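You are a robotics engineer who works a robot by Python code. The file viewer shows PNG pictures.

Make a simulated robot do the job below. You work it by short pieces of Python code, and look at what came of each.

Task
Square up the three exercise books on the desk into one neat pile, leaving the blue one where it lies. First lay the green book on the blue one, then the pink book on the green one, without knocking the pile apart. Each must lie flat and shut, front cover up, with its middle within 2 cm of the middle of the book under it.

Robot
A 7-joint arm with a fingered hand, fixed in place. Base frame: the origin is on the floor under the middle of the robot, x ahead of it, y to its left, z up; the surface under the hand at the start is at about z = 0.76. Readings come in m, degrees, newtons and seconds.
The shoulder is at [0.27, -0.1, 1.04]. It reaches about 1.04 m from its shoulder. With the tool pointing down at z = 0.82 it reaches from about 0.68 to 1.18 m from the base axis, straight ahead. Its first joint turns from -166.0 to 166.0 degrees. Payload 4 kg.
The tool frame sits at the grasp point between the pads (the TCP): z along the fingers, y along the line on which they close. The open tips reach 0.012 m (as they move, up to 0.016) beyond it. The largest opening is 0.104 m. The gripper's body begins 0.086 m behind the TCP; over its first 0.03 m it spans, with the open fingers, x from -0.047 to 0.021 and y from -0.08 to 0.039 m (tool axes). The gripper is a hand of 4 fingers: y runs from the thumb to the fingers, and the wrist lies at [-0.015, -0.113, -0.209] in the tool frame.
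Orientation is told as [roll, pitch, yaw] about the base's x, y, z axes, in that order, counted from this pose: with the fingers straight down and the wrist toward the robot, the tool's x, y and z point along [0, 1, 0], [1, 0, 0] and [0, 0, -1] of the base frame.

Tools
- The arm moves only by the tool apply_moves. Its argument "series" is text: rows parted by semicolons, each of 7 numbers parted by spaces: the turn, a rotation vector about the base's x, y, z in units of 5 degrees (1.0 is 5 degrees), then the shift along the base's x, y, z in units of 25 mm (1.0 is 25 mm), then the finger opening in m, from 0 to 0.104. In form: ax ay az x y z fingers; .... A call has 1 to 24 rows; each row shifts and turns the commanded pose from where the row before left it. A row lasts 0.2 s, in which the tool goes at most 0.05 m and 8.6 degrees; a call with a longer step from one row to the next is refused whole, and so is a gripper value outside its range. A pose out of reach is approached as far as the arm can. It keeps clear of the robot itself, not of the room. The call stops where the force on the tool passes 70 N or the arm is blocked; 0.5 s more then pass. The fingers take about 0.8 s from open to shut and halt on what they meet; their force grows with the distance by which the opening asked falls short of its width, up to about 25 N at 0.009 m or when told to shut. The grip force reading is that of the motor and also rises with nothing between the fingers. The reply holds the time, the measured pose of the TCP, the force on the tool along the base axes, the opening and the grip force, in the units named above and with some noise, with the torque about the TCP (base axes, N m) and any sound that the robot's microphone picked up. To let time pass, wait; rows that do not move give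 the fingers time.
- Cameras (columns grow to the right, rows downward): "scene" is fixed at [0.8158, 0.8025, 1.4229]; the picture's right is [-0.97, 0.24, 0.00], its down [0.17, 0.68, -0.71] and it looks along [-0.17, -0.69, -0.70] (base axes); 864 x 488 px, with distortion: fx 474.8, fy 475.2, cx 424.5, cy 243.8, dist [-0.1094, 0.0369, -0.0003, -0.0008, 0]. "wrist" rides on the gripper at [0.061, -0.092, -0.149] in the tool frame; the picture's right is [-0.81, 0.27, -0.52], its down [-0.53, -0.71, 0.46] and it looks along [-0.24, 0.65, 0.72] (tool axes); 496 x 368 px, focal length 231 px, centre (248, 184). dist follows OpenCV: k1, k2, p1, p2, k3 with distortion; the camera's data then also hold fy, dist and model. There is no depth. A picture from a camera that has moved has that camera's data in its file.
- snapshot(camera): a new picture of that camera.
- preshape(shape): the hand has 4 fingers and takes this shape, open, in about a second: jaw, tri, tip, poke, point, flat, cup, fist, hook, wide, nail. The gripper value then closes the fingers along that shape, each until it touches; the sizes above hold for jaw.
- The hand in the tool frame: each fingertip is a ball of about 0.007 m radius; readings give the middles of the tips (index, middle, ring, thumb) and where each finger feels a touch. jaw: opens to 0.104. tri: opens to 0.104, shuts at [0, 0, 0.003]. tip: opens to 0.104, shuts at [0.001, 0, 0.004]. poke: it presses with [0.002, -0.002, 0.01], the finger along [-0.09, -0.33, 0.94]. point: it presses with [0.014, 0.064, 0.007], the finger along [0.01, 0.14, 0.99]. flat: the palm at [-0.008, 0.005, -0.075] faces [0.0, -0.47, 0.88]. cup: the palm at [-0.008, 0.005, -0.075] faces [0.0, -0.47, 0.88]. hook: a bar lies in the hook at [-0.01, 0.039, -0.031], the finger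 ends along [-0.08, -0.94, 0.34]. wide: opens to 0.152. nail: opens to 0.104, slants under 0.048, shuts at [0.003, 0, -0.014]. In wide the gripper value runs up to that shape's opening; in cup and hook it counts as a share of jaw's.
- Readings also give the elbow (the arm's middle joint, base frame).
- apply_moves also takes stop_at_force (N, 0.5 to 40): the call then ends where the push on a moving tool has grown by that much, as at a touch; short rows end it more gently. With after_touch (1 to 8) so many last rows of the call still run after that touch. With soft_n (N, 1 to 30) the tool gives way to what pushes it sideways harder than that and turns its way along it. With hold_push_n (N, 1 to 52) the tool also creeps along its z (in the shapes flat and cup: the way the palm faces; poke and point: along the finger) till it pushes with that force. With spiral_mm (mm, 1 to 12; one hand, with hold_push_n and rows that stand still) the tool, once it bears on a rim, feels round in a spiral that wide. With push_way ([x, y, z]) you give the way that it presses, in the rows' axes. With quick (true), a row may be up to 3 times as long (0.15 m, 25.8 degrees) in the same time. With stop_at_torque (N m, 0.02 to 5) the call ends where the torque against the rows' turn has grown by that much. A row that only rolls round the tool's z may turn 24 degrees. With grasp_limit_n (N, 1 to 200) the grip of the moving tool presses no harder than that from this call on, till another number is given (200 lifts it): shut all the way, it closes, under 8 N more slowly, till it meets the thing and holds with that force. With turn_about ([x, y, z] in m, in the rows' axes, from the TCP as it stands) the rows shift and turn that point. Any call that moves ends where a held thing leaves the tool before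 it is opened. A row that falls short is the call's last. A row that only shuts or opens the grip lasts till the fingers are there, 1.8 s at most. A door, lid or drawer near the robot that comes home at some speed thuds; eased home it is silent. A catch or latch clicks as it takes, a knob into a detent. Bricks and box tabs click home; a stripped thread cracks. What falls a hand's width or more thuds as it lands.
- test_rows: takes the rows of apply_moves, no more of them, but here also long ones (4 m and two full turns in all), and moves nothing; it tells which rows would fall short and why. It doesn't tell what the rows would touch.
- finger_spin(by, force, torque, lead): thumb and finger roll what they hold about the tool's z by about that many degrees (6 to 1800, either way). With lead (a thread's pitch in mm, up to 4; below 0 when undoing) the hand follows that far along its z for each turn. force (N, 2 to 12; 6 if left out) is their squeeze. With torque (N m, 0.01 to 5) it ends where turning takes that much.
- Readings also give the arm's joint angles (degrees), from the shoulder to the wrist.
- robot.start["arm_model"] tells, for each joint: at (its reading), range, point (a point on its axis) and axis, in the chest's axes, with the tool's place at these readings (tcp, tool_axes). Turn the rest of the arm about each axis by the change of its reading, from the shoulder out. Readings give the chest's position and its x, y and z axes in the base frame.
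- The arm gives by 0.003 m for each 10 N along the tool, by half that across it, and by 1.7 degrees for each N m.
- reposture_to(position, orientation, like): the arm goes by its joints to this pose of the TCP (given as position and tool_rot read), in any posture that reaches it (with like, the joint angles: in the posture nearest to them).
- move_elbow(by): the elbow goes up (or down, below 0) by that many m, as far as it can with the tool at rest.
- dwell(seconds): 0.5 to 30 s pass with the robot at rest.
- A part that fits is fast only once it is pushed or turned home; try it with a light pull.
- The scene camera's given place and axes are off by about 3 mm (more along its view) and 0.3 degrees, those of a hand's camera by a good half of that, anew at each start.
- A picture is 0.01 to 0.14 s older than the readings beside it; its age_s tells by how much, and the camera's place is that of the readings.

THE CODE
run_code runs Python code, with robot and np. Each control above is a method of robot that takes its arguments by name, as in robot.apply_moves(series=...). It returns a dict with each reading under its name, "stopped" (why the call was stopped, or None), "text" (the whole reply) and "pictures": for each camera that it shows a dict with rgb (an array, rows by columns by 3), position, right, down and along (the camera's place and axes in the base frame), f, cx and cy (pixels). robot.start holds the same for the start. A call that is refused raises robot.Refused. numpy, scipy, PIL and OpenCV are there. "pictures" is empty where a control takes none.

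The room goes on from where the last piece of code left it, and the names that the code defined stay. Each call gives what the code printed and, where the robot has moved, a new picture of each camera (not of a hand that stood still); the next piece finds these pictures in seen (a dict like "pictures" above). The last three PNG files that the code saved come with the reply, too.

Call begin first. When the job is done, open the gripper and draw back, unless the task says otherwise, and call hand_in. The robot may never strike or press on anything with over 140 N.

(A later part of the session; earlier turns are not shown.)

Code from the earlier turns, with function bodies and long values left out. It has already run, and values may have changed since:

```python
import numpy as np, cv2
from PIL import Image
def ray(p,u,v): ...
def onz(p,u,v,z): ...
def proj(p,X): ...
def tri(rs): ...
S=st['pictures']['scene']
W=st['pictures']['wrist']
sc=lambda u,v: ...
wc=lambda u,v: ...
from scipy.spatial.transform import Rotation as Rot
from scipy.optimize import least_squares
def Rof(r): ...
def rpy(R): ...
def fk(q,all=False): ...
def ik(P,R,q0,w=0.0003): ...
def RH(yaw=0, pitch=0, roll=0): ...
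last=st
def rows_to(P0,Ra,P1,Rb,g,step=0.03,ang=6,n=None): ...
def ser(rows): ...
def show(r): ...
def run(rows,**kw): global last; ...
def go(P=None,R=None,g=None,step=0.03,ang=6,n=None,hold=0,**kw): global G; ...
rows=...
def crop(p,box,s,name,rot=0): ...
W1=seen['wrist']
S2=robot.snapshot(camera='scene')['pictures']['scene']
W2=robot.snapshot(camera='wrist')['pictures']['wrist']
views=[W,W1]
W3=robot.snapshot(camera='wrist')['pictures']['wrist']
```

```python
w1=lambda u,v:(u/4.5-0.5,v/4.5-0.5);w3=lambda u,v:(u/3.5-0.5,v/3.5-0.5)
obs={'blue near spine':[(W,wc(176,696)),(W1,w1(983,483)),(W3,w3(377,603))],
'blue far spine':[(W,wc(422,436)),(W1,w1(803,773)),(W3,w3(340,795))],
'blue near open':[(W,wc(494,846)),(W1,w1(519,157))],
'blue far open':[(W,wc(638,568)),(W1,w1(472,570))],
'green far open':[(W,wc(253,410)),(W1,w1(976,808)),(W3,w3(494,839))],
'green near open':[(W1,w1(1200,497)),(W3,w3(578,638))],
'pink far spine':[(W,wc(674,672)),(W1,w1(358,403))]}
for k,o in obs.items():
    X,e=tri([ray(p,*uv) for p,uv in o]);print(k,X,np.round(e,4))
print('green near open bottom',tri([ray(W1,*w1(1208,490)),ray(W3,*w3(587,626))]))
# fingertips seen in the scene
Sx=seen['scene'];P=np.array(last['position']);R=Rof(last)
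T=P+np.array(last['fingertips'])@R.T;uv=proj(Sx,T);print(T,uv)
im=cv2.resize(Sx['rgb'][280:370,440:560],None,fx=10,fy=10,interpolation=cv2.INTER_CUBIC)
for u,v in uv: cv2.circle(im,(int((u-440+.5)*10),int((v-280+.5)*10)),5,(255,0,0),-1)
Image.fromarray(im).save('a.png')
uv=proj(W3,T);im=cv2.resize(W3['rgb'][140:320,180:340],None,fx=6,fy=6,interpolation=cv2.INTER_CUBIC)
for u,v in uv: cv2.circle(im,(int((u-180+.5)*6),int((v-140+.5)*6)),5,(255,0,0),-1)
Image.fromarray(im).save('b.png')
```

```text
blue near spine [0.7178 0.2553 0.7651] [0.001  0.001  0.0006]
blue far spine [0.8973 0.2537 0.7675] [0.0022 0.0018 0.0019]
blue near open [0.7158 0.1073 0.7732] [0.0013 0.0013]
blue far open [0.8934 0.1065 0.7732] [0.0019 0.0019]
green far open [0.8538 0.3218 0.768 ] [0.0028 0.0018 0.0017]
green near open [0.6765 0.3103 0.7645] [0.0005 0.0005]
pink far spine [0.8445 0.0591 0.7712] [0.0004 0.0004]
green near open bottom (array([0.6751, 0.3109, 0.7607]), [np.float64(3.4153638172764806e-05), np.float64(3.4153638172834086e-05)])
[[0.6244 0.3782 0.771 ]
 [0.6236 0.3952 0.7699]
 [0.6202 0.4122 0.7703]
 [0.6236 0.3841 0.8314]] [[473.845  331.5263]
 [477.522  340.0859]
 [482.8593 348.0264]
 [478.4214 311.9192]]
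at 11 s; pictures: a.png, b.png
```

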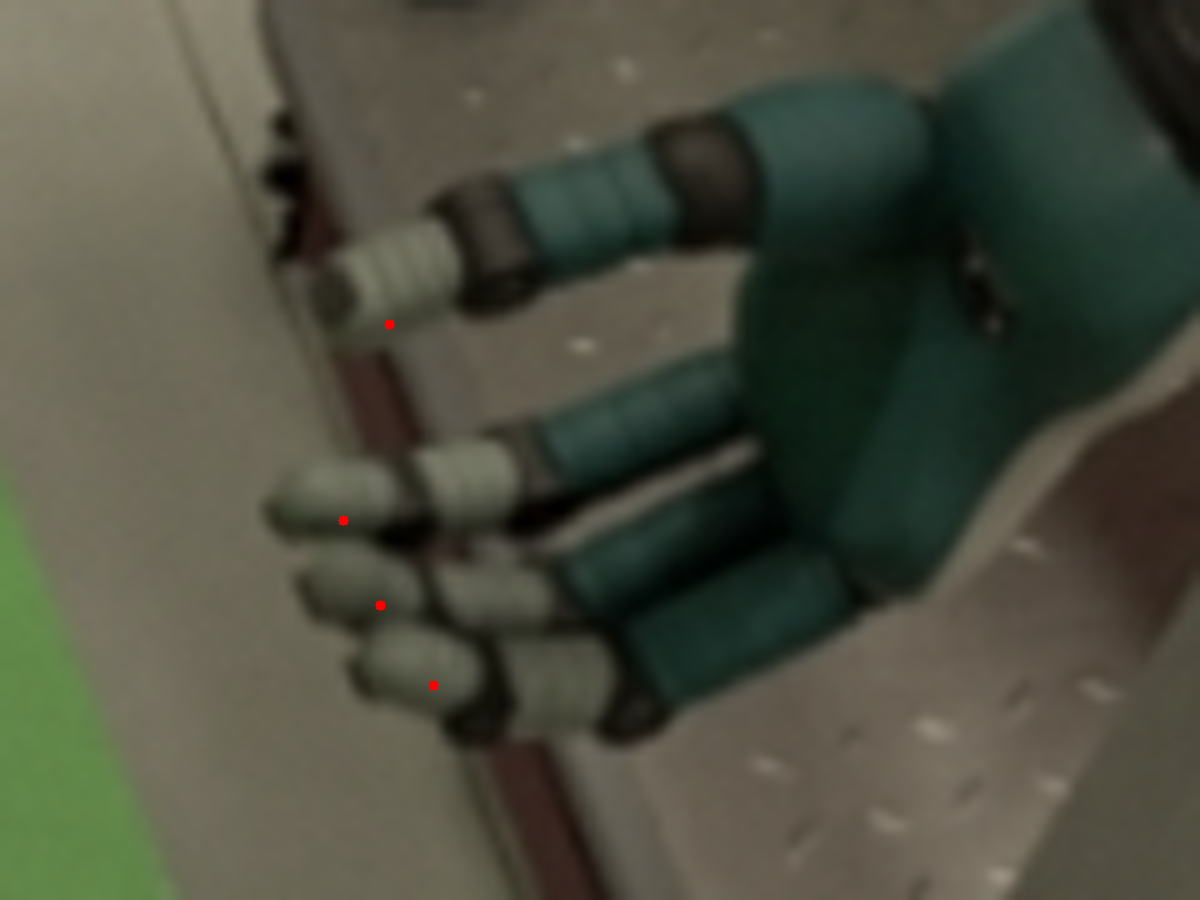

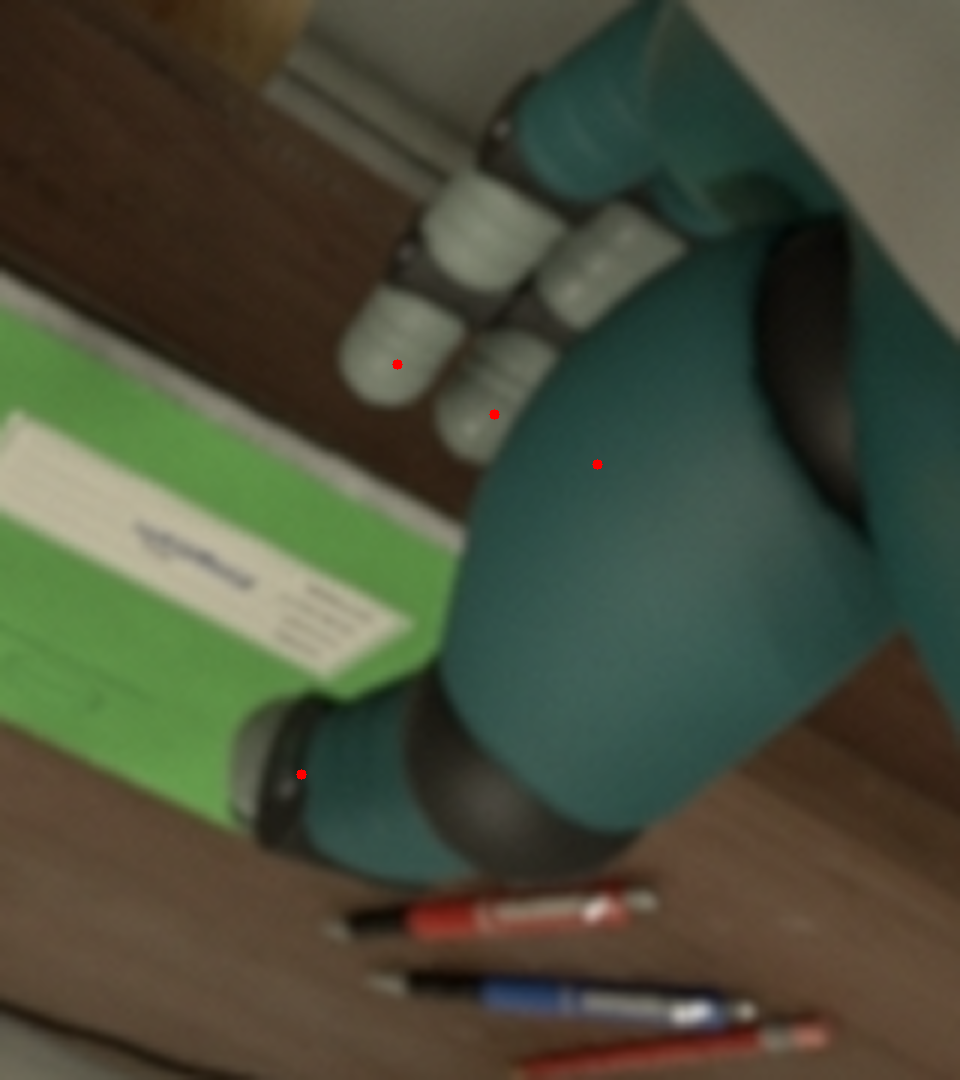

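```python
go([0.64,0.388,0.763],RH(),g=0.026,hold=2);show(last)
go([0.672,0.388,0.763],RH(),step=0.01,stop_at_force=3);show(last)
Wa=robot.snapshot(camera='wrist')['pictures']['wrist'];crop(Wa,(100,100,340,320),5,'a.png')
Sa=robot.snapshot(camera='scene')['pictures']['scene'];crop(Sa,(380,280,540,420),7,'b.png')
```

```text
{'stopped': None, 'time_s': 11.9, 'position': [0.6399, 0.3887, 0.7628], 'tool_rot': [82.9, 89.7, -97.0], 'wrist_force': [-1.4, 0.2, -0.2], 'mean force': [-0.1, 0.01, 0.01], 'wrist_torque': [-0.01, 0.02, -0.01], 'grip_width': 0.0248, 'gripper_force': 0.1, 'shape': 'jaw', 'fingertips': [[0.0063, 0.0163, 0.0031], [-0.0106, 0.0178, 0.0023], [-0.0281, 0.0207, -0.0003], [0.001, -0.0137, 0.0004]], 'joint angles': [-58.9, 60.3, 17.1, 105.0, -102.0, 62.6, -23.2], 'elbow': [0.4595, 0.2403, 1.2181], "joints allow a turn about the tool's z of": [110.0, -160.0]}
{'stopped': None, 'time_s': 13.5, 'position': [0.6705, 0.3864, 0.7629], 'tool_rot': [84.3, 89.7, -95.6], 'wrist_force': [0.6, 0.0, 0.8], 'wrist_torque': [-0.01, -0.01, 0.0], 'grip_width': 0.0251, 'gripper_force': 0.0, 'shape': 'jaw', 'fingertips': [[0.0054, 0.0205, 0.0039], [-0.0106, 0.0204, 0.003], [-0.0281, 0.0207, -0.0003], [0.0001, -0.021, 0.0032]], 'joint angles': [-56.9, 60.5, 15.8, 103.3, -103.5, 60.4, -25.0], 'elbow': [0.4707, 0.2291, 1.2142], "joints allow a turn about the tool's z of": [170.0, -160.0]}
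at 14 s; pictures: scene, wrist, a.png, b.png
```

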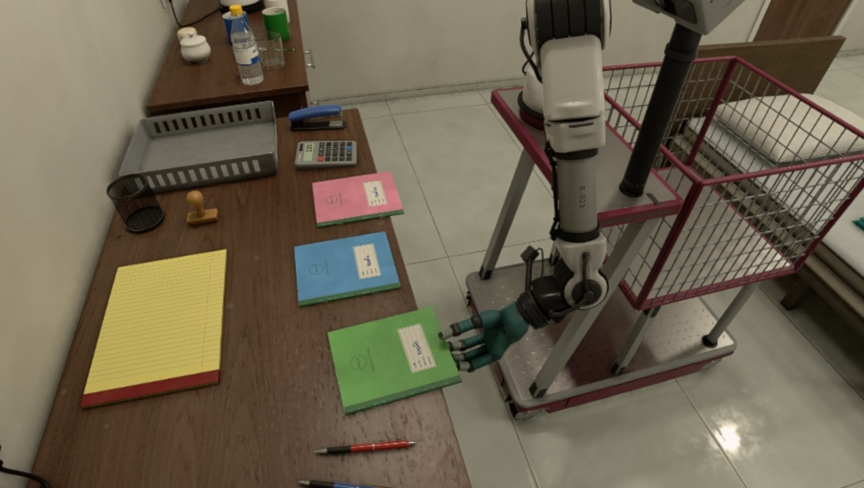

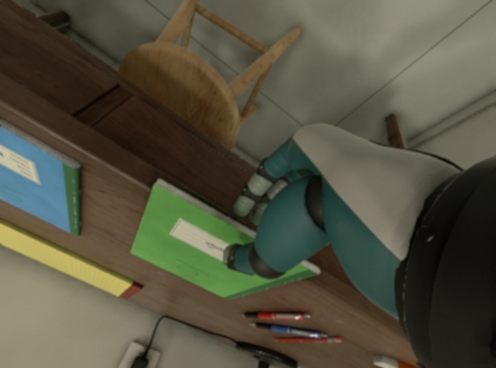

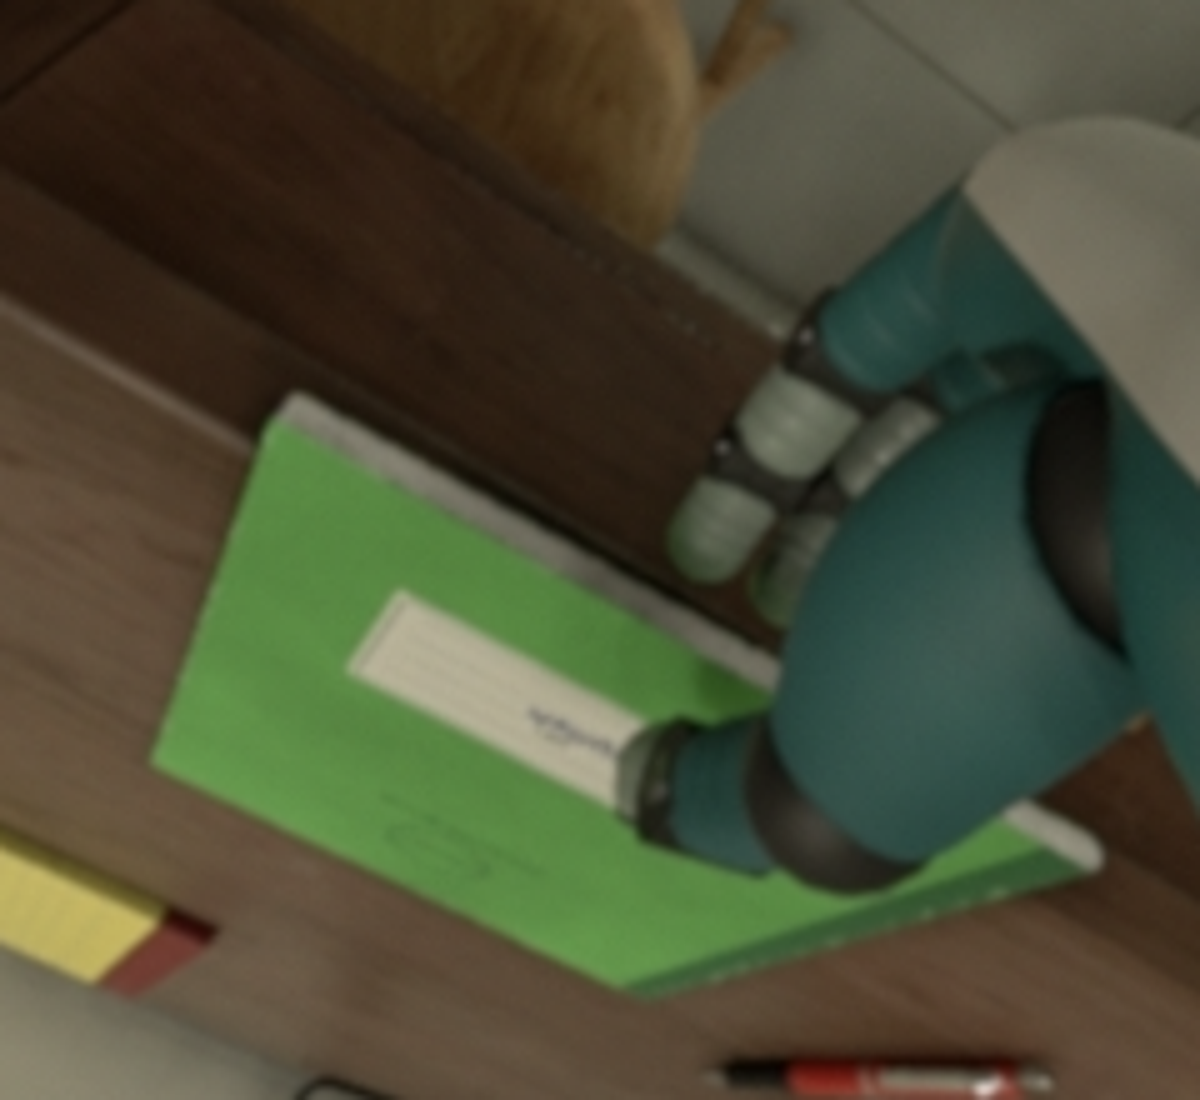

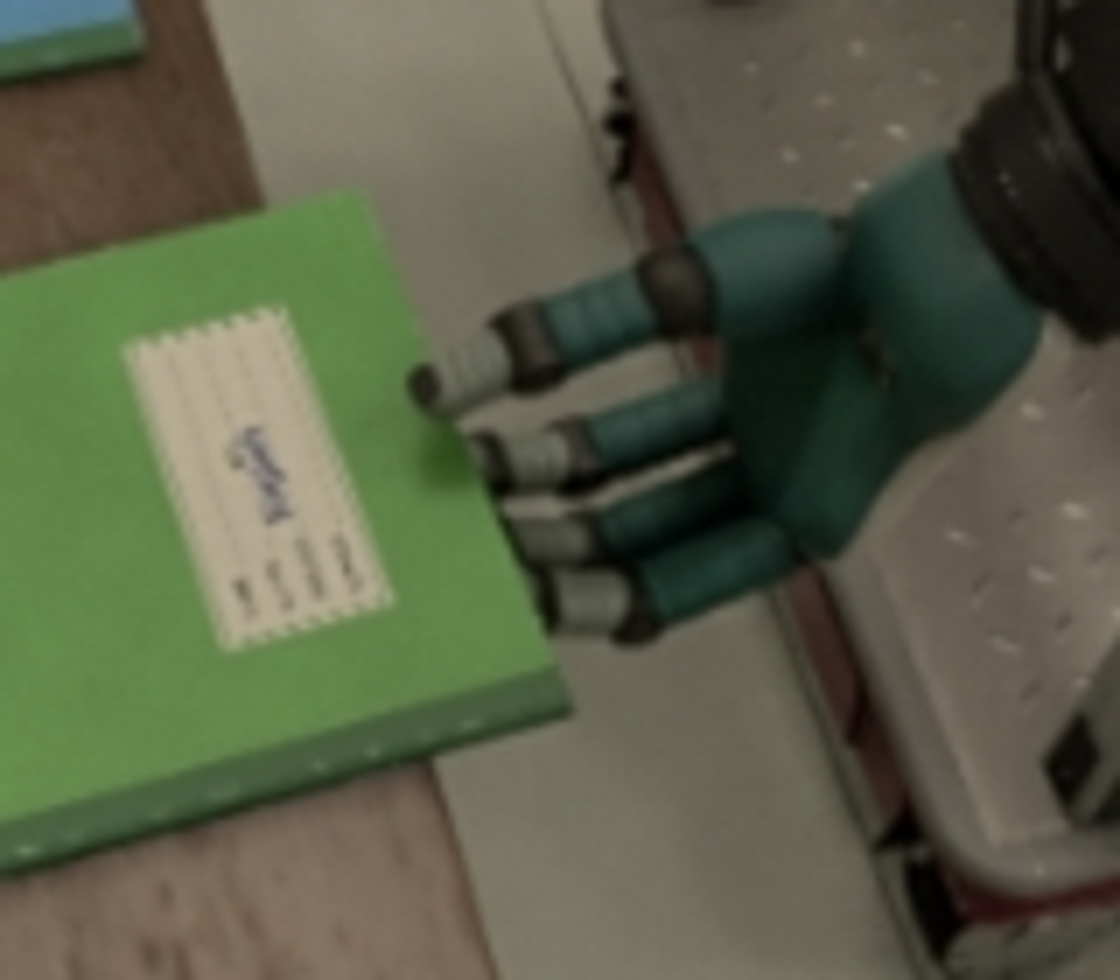

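```python
go([0.696,0.388,0.763],RH(),step=0.002,stop_at_force=2.5);show(last)
Wb=robot.snapshot(camera='wrist')['pictures']['wrist'];crop(Wb,(100,100,340,320),5,'a.png')
Sb=robot.snapshot(camera='scene')['pictures']['scene'];crop(Sb,(380,280,540,420),7,'b.png')
```

```text
STOPPED stopped in row 10: the force on the tool changed by as much as was asked; the commanded pose now lies on the row's line, as far along as the tool got
{'stopped': "stopped in row 10: the force on the tool changed by as much as was asked; the commanded pose now lies on the row's line, as far along as the tool got", 'time_s': 16.0, 'position': [0.6853, 0.3878, 0.7623], 'tool_rot': [-95.3, 89.7, 84.8], 'wrist_force': [-1.3, -0.7, 0.8], 'wrist_torque': [-0.03, 0.0, 0.01], 'grip_width': 0.0252, 'gripper_force': 0.0, 'shape': 'jaw', 'fingertips': [[0.0054, 0.0205, 0.0039], [-0.0106, 0.0204, 0.003], [-0.0281, 0.0207, -0.0003], [0.0001, -0.021, 0.0032]], 'joint angles': [-55.4, 60.8, 16.2, 102.3, -104.6, 60.0, -25.6], 'elbow': [0.4833, 0.2264, 1.2119], "joints allow a turn about the tool's z of": [170.0, -160.0], 'stopped in row 10': "the force on the tool changed by as much as was asked; the commanded pose now lies on the row's line, as far along as the tool got"}
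at 16 s; pictures: scene, wrist, a.png, b.png
```

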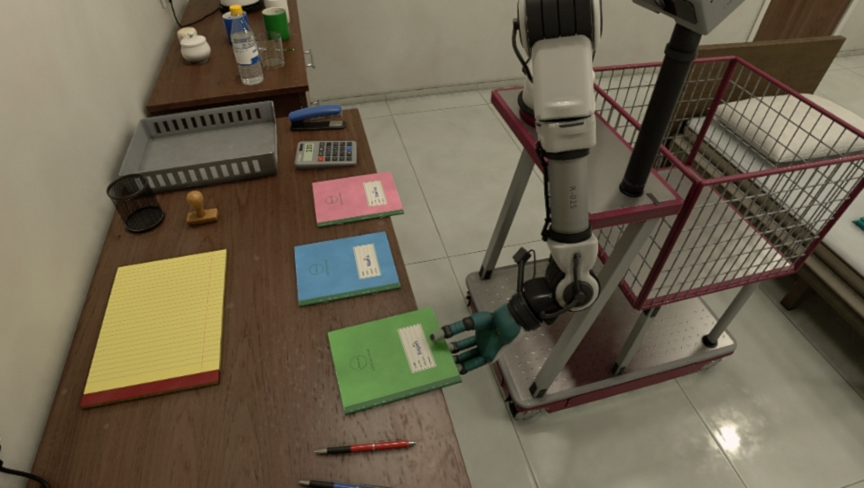

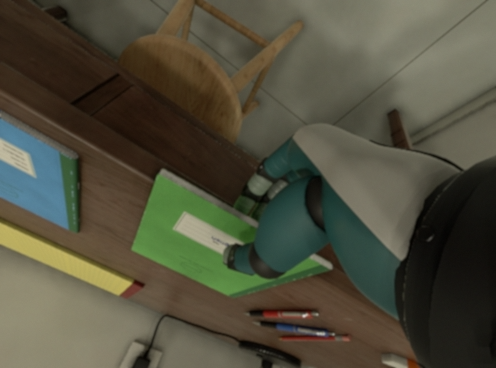

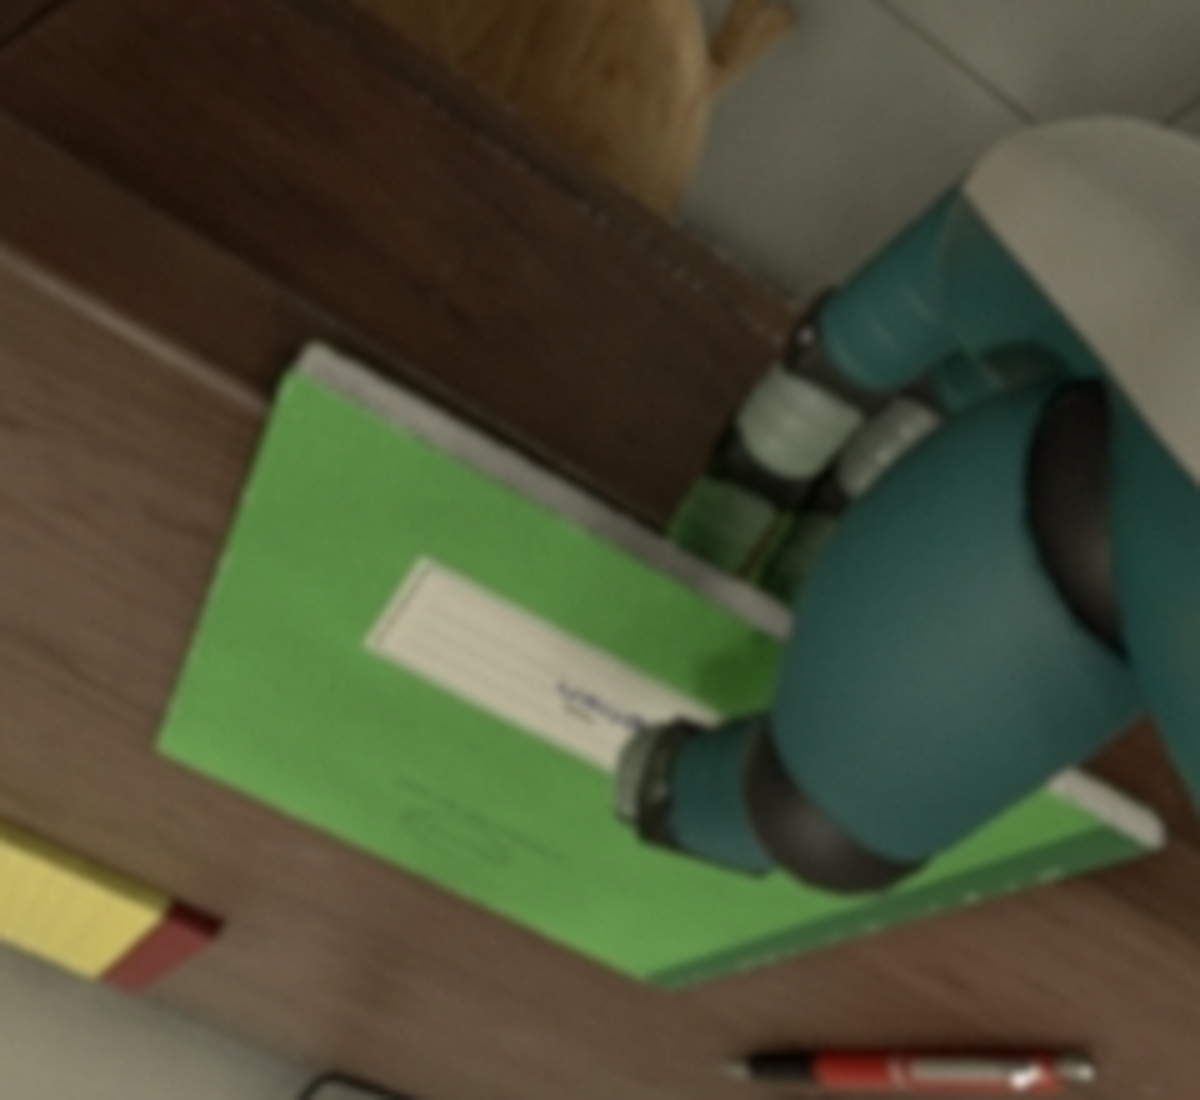

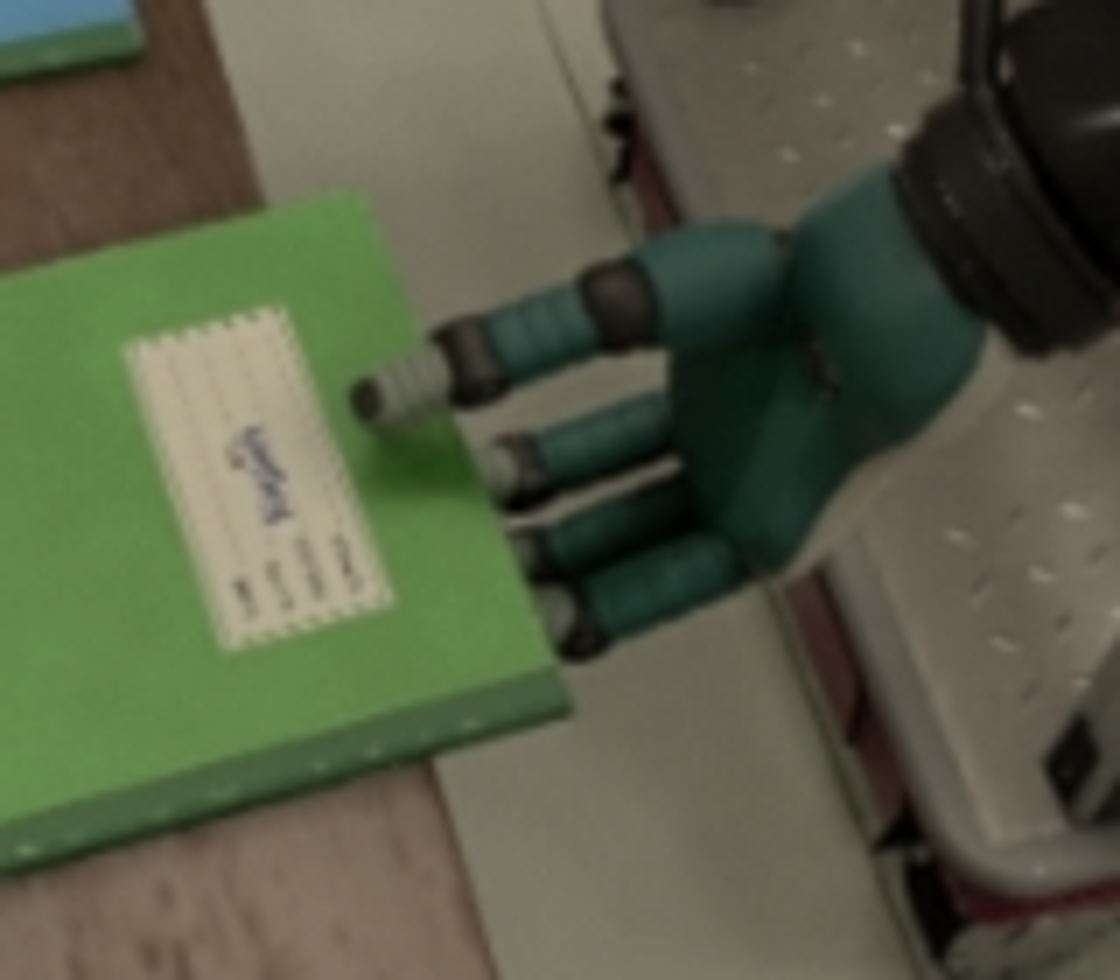

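```python
go([0.6835,0.388,0.763],RH(),hold=1)
G=0.0
show(run([[0]*6+[g] for g in (0.02,0.016,0.012,0.008,0.004,0,0,0,0)]))
Wc=robot.snapshot(camera='wrist')['pictures']['wrist'];crop(Wc,(100,100,340,320),5,'a.png')
Sc=robot.snapshot(camera='scene')['pictures']['scene'];crop(Sc,(320,280,540,420),6,'b.png')
```

```text
{'stopped': None, 'time_s': 19.4, 'position': [0.6853, 0.3863, 0.7635], 'tool_rot': [85.2, 89.7, -94.9], 'wrist_force': [0.8, -1.1, 2.9], 'mean force': [0.2, 0.01, 1.18], 'wrist_torque': [-0.13, 0.03, 0.0], 'grip_width': 0.0061, 'gripper_force': 24.8, 'shape': 'jaw', 'fingertips': [[0.004, 0.0075, 0.0029], [-0.0112, 0.0084, 0.0031], [-0.0268, 0.0079, -0.0003], [0.0004, -0.0072, 0.0022]], 'touch': [[0.0035, 0.0034, 0.0013], [-0.0113, 0.0031, 0.0035], [-0.0268, 0.0034, 0.0], [0.0002, -0.0027, 0.0021]], 'joint angles': [-55.5, 60.9, 16.2, 102.0, -103.7, 60.3, -26.4], 'elbow': [0.48, 0.2285, 1.213], "joints allow a turn about the tool's z of": [170.0, -160.0]}
at 19 s; pictures: scene, wrist, a.png, b.png
```

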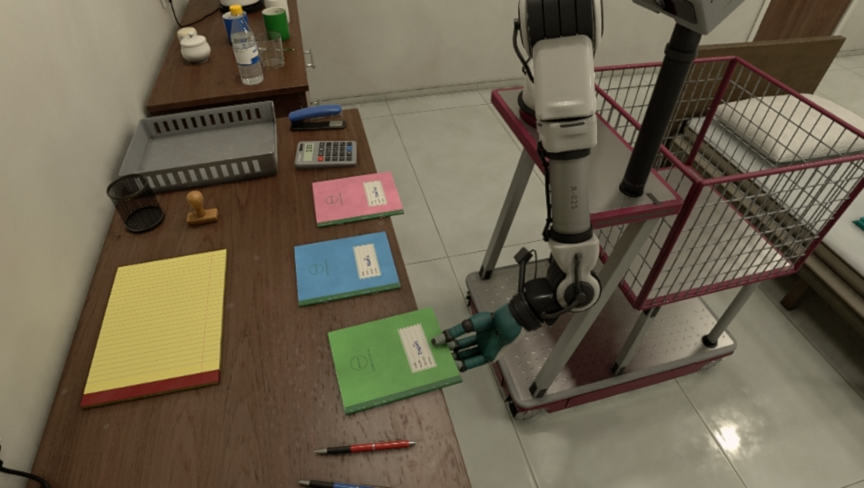

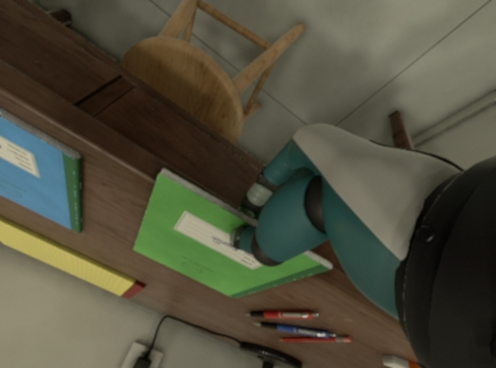

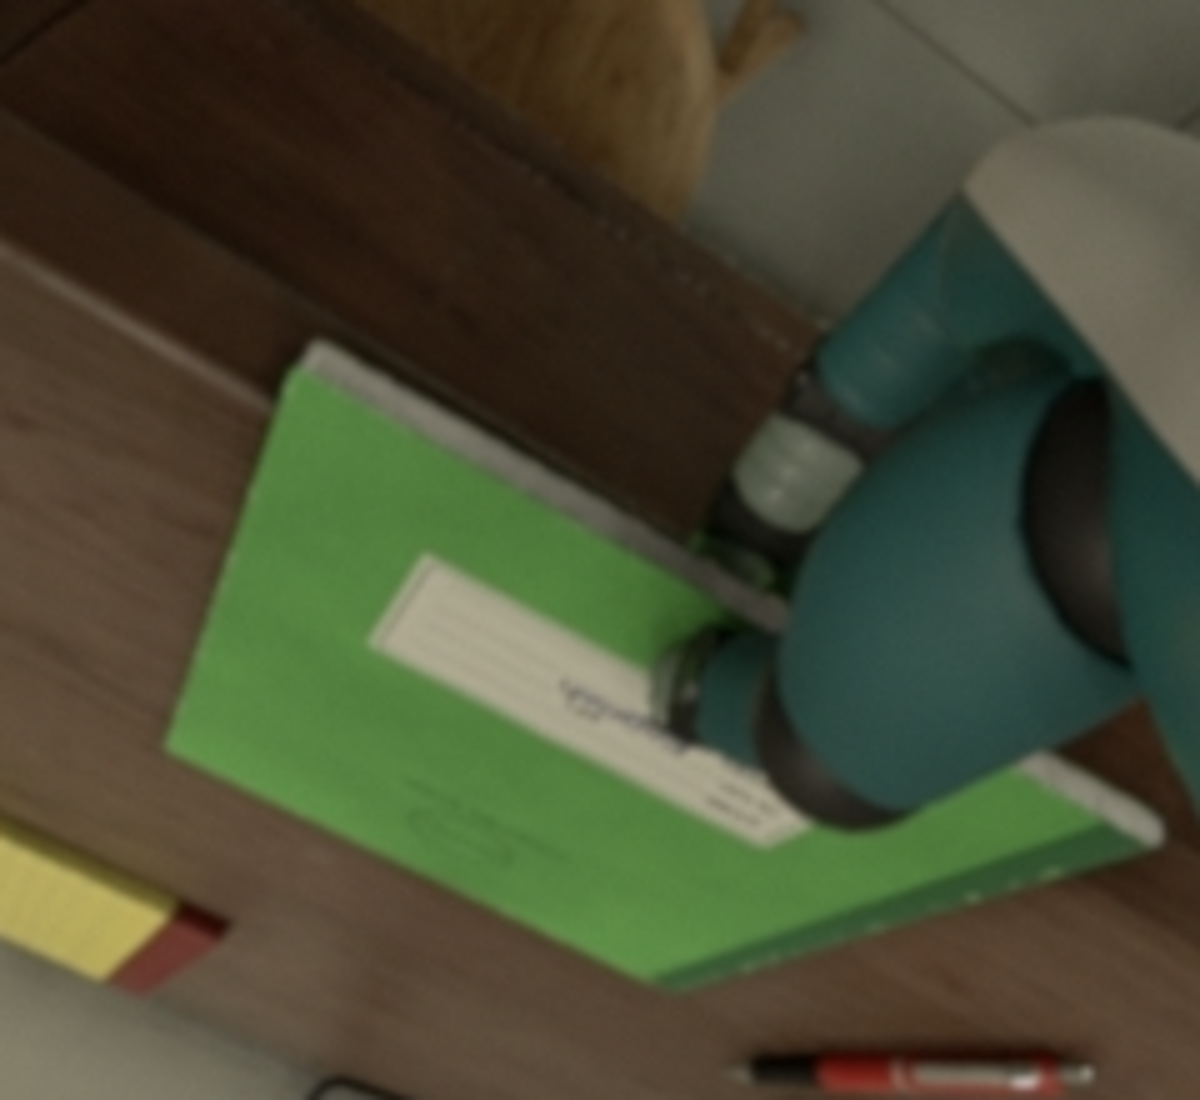

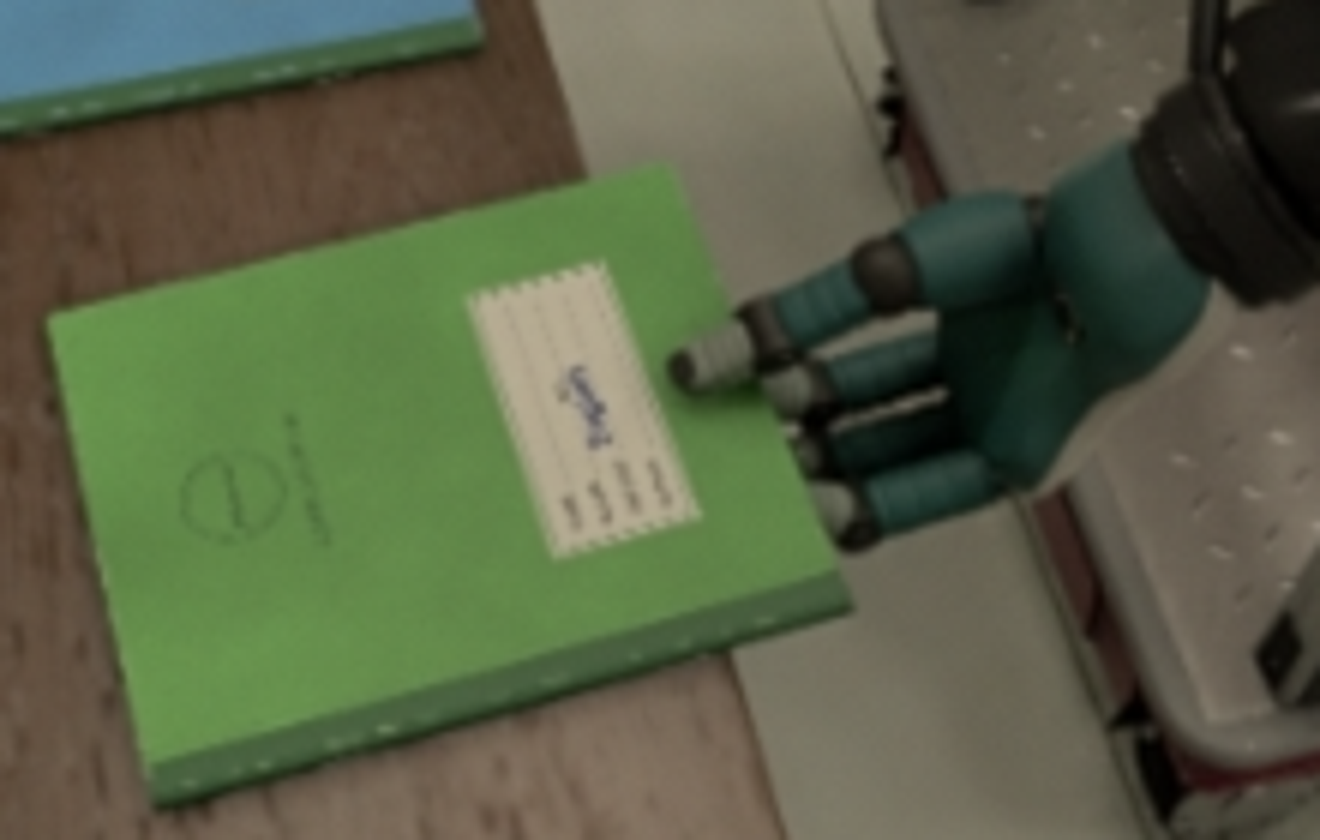

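```python
def snap():
    return robot.snapshot(camera='scene')['pictures']['scene'],robot.snapshot(camera='wrist')['pictures']['wrist']
P=np.array(last['position'])
go(P+[-0.002,0,0.03],None,step=0.004,hold=3);show(last)
Sd,Wd=snap();crop(Wd,(100,100,340,320),5,'a.png');crop(Sd,(320,260,540,420),6,'b.png')
```

```text
{'stopped': None, 'time_s': 21.7, 'position': [0.6822, 0.3877, 0.7939], 'tool_rot': [42.0, 89.8, -138.1], 'wrist_force': [-0.4, 0.4, -1.5], 'mean force': [0.29, -0.08, -0.68], 'wrist_torque': [0.0, 0.1, 0.0], 'grip_width': 0.0047, 'gripper_force': 24.7, 'shape': 'jaw', 'fingertips': [[0.0067, 0.0095, 0.0028], [-0.0101, 0.0078, 0.0031], [-0.0269, 0.0072, -0.0008], [0.0023, -0.0059, 0.0017]], 'touch': [[0.0069, 0.0051, 0.0031], [-0.0103, 0.0029, 0.0027], [-0.0265, 0.0015, -0.0002], [0.0002, -0.0014, 0.0012]], 'joint angles': [-55.2, 57.1, 16.9, 103.8, -101.8, 60.0, -28.4], 'elbow': [0.4751, 0.2152, 1.2387], "joints allow a turn about the tool's z of": [120.0, -160.0]}
at 22 s; pictures: scene, wrist, a.png, b.png
```

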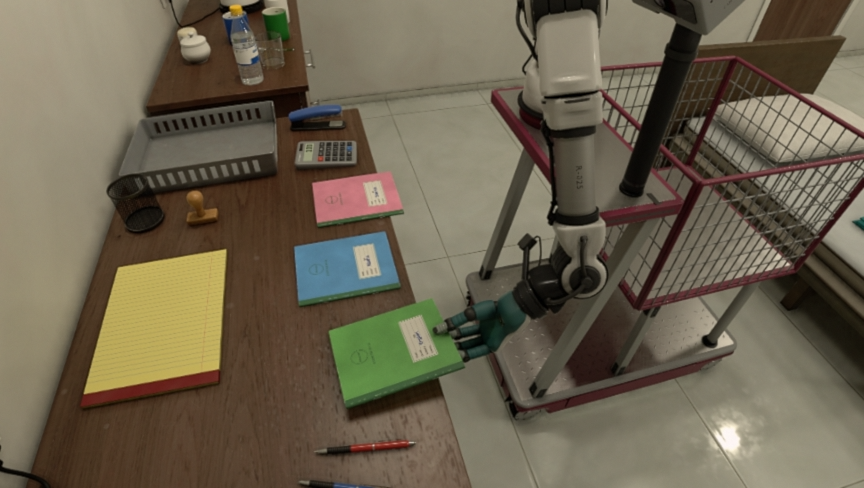

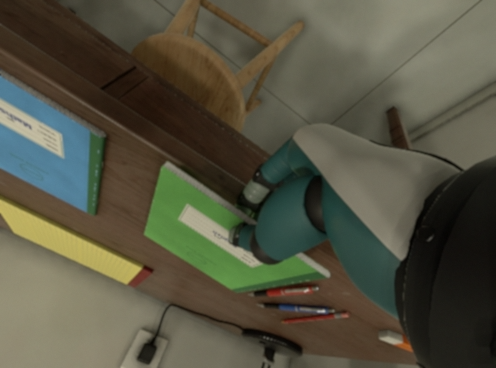

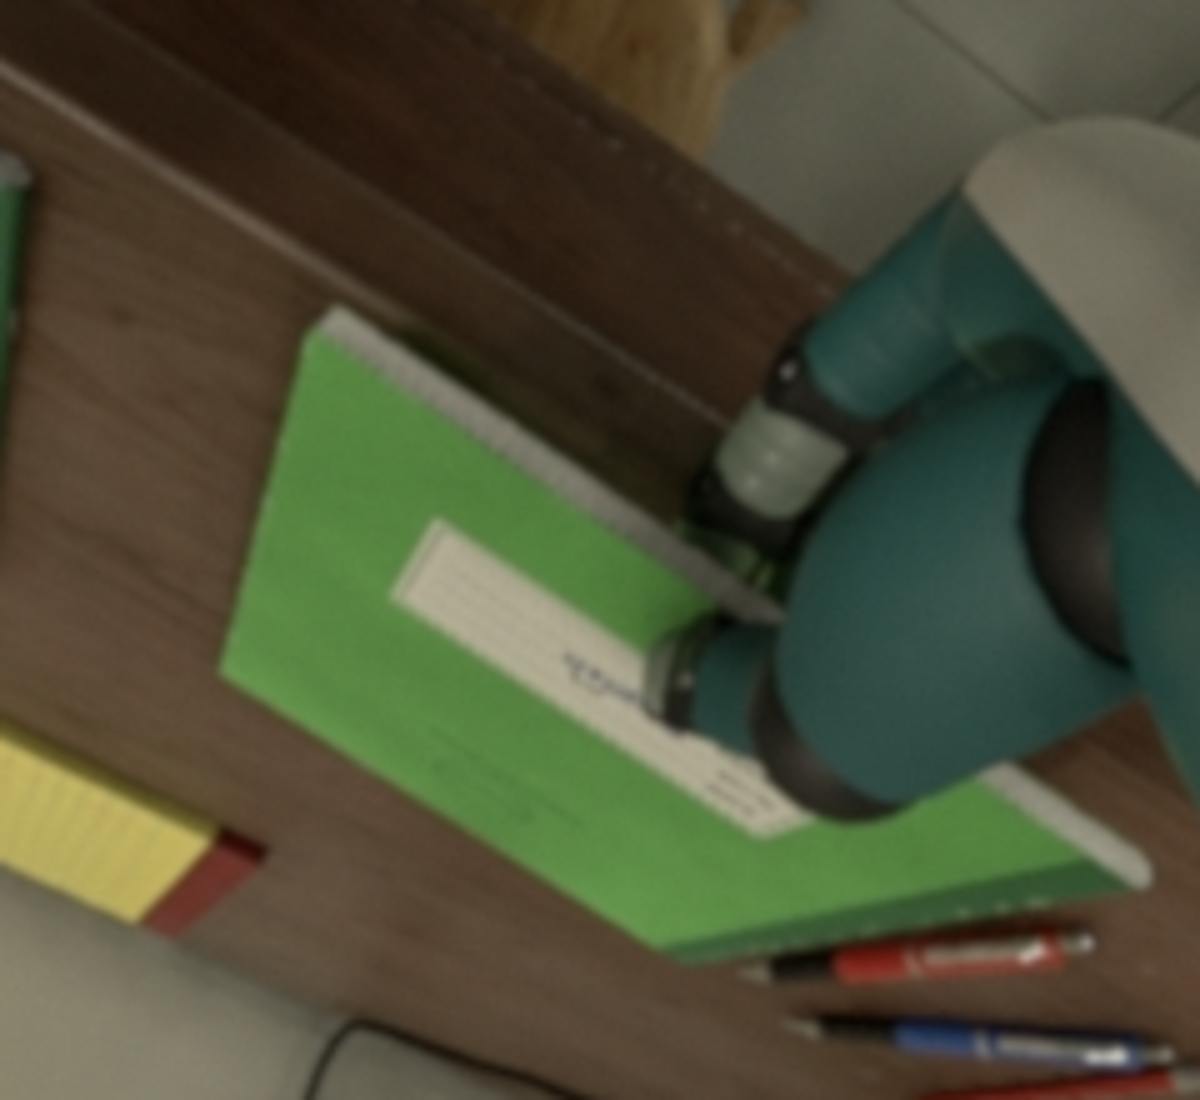

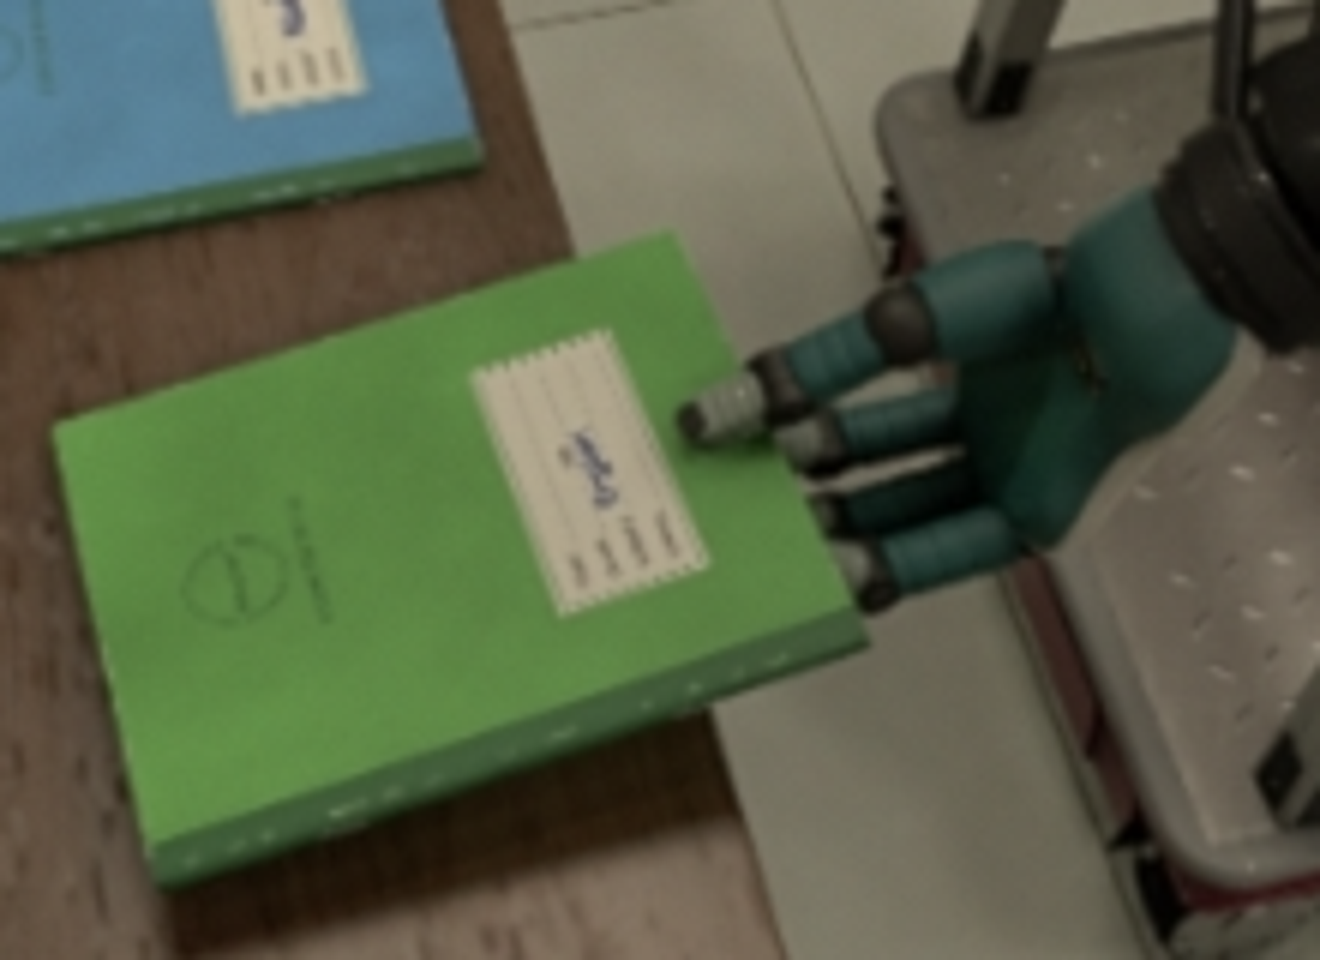

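```python
def cc(box,s): return lambda u,v:(box[0]+u/s-0.5,box[1]+v/s-0.5)
wa=cc((100,100),5); sd=cc((320,260),6); s_c=cc((320,280),6); sa=cc((380,280),7)
def adj(p,x,wrist):
    q=dict(p);A=np.array([p['right'],p['down'],p['along']]).T
    B=A@Rot.from_rotvec(x[:3]).as_matrix()
    q['right'],q['down'],q['along']=B.T;q['position']=np.array(p['position'])+A@x[3:6];return q
# corner order: far spine, far open, near open, near spine (top face)
def corners(c,R,L,Wd_,t=0.003):
    loc=np.array([[L/2,Wd_/2,t],[L/2,-Wd_/2,t],[-L/2,-Wd_/2,t],[-L/2,Wd_/2,t]])
    return np.array(c)+loc@R.T
Rz=lambda a:Rot.from_euler('z',a,degrees=True).as_matrix()
O=[]
for b,cs in {0:[(156,698),(137,467),(500,406),(562,623)],1:[(341,1128),(272,812),(686,708),(806,1000)],2:[(230,383),(209,213),(523,167),(575,328)]}.items():
    for i,c in enumerate(cs):O.append((b,i,S,sc(*c),0))
O+=[(0,3,W,wc(178,696),1),(0,0,W,wc(422,436),1),(0,2,W,wc(494,844),1),(0,1,W,wc(638,568),1),(1,1,W,wc(253,410),1),(2,0,W,wc(674,672),1),(2,3,W,wc(535,1005),1),
(0,3,W1,w1(980,486),1),(0,0,W1,w1(801,773),1),(0,2,W1,w1(519,157),1),(0,1,W1,w1(472,570),1),(1,1,W1,w1(976,808),1),(1,2,W1,w1(1200,497),1),(2,0,W1,w1(355,403),1),
(0,3,W3,w3(374,606),1),(0,0,W3,w3(338,795),1),(1,1,W3,w3(494,839),1),(1,2,W3,w3(578,638),1),
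(1,2,Wa,wa(272,418),1),(1,1,Wa,wa(151,763),1),(1,0,Wa,wa(650,1001),1),(1,3,Wa,wa(1095,872),1)]
edge=[sc(*c) for c in [(418,0),(468,168),(523,347),(632,715),(728,1035),(790,1238)]]
tips=[(T[0],(440+31.2-.5,280+49.7-.5)),(T[2],(440+39.8-.5,280+66.0-.5)),(T[3],(440+35.5-.5,280+30.6-.5))]
def f(x):
    r=[];L,Wd_,z=x[12:15]
    for b,i,p,uv,w in O:
        c=x[15+3*b:18+3*b];X=corners([c[0],c[1],z+0.003],Rz(c[2]),L,Wd_)[i]
        r+=list((proj(adj(p,x[6*w:6*w+6],w),X)[0]-uv)/(1.0 if w else 0.5))
    Sx=adj(S,x[:6],0)
    r+=[(onz(Sx,*edge[4],z)[0]-0.6963)/0.001]
    for X,uv in tips:r+=list((proj(Sx,X)[0]-uv)/1.0)
    r+=list(x[:3]/0.005)+list(x[3:6]/0.004)+list(x[6:9]/0.003)+list(x[9:12]/0.002)+[(z-0.76)/0.002]
    return np.array(r)
x0=np.r_[np.zeros(12),.183,.15,.76,.81,.175,0,.76,.39,3,.76,-.025,0]
s=least_squares(f,x0);X_=s.x;print(X_,np.std(s.fun))
BL,BW,ZD=X_[12:15]
cS=lambda p:adj(p,X_[:6],0);cW=lambda p:adj(p,X_[6:12],1)
print([onz(cS(S),*e,ZD) for e in edge])
def fitbook(obs,x0):
    def g(x):
        C=corners(x[:3],Rot.from_euler('xyz',x[3:],degrees=True).as_matrix(),BL,BW)
        return np.concatenate([proj(p,C[i])[0]-uv for p,i,uv in obs])
    s=least_squares(g,x0);x=s.x
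    print('pose',x,'rms',np.std(s.fun));print(corners(x[:3],Rot.from_euler('xyz',x[3:],degrees=True).as_matrix(),BL,BW,-0.003));return x
ob=[(cS(Sd),i,sd(*uv)) for i,uv in enumerate([(158,878),(52,425),(674,230),(869,636)])]+[(cW(Wd),i,wa(*uv)) for i,uv in enumerate([(682,966),(219,669),(311,328),(1143,890)])]
xb=fitbook(ob,np.r_[.76,.39,.78,0,0,3])
```

```text
[-0.0038  0.0026 -0.0049  0.0034  0.0013 -0.0009 -0.001   0.0027  0.0011
  0.001   0.0004 -0.001   0.1817  0.1492  0.7603  0.8086  0.1797 -0.0982
  0.7604  0.3927  3.5411  0.7583 -0.0187 -0.1027] 0.5953146247386434
[array([ 0.6974, -0.3021,  0.7603]), array([ 0.6973, -0.1078,  0.7603]), array([0.6965, 0.0567, 0.7603]), array([0.6972, 0.3069, 0.7603]), array([0.6974, 0.4657, 0.7603]), array([0.6973, 0.5484, 0.7603])]
pose [0.7571 0.3928 0.7862 6.1039 5.067  4.5007] rms 0.7050930721689699
[[0.8419 0.4743 0.7831]
 [0.8522 0.3262 0.7673]
 [0.6718 0.312  0.7834]
 [0.6615 0.4601 0.7992]]
at 22 s; pictures: none, as the robot has not moved
```

```python
Rb=Rot.from_euler('xyz',xb[3:],degrees=True).as_matrix()
Rt=Rz(-0.1)@Rb.T@Rof(last)
go([0.680,0.387,0.815],Rt,step=0.004,ang=1.5,hold=3);show(last)
Se,We=snap();crop(We,(100,100,340,320),5,'a.png');crop(Se,(320,260,540,420),6,'b.png')
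```

```text
{'stopped': None, 'time_s': 23.8, 'position': [0.6804, 0.3887, 0.8151], 'tool_rot': [132.0, 82.0, -52.4], 'wrist_force': [0.1, 0.1, -1.3], 'mean force': [0.07, 0.15, -1.04], 'wrist_torque': [0.01, 0.1, 0.02], 'grip_width': 0.0044, 'gripper_force': 24.5, 'shape': 'jaw', 'fingertips': [[0.0067, 0.0095, 0.0028], [-0.0114, 0.008, 0.0025], [-0.0269, 0.0072, -0.0008], [0.0008, -0.006, 0.002]], 'touch': [[0.007, 0.0052, 0.0033], [-0.0102, 0.0033, 0.0032], [-0.0267, 0.002, 0.0002], [0.0013, -0.0013, 0.0008]], 'joint angles': [-58.5, 58.3, 15.6, 99.7, -94.9, 67.7, -34.6], 'elbow': [0.4628, 0.2292, 1.2307], "joints allow a turn about the tool's z of": [180.0, -150.0]}
at 24 s; pictures: scene, wrist, a.png, b.png
```

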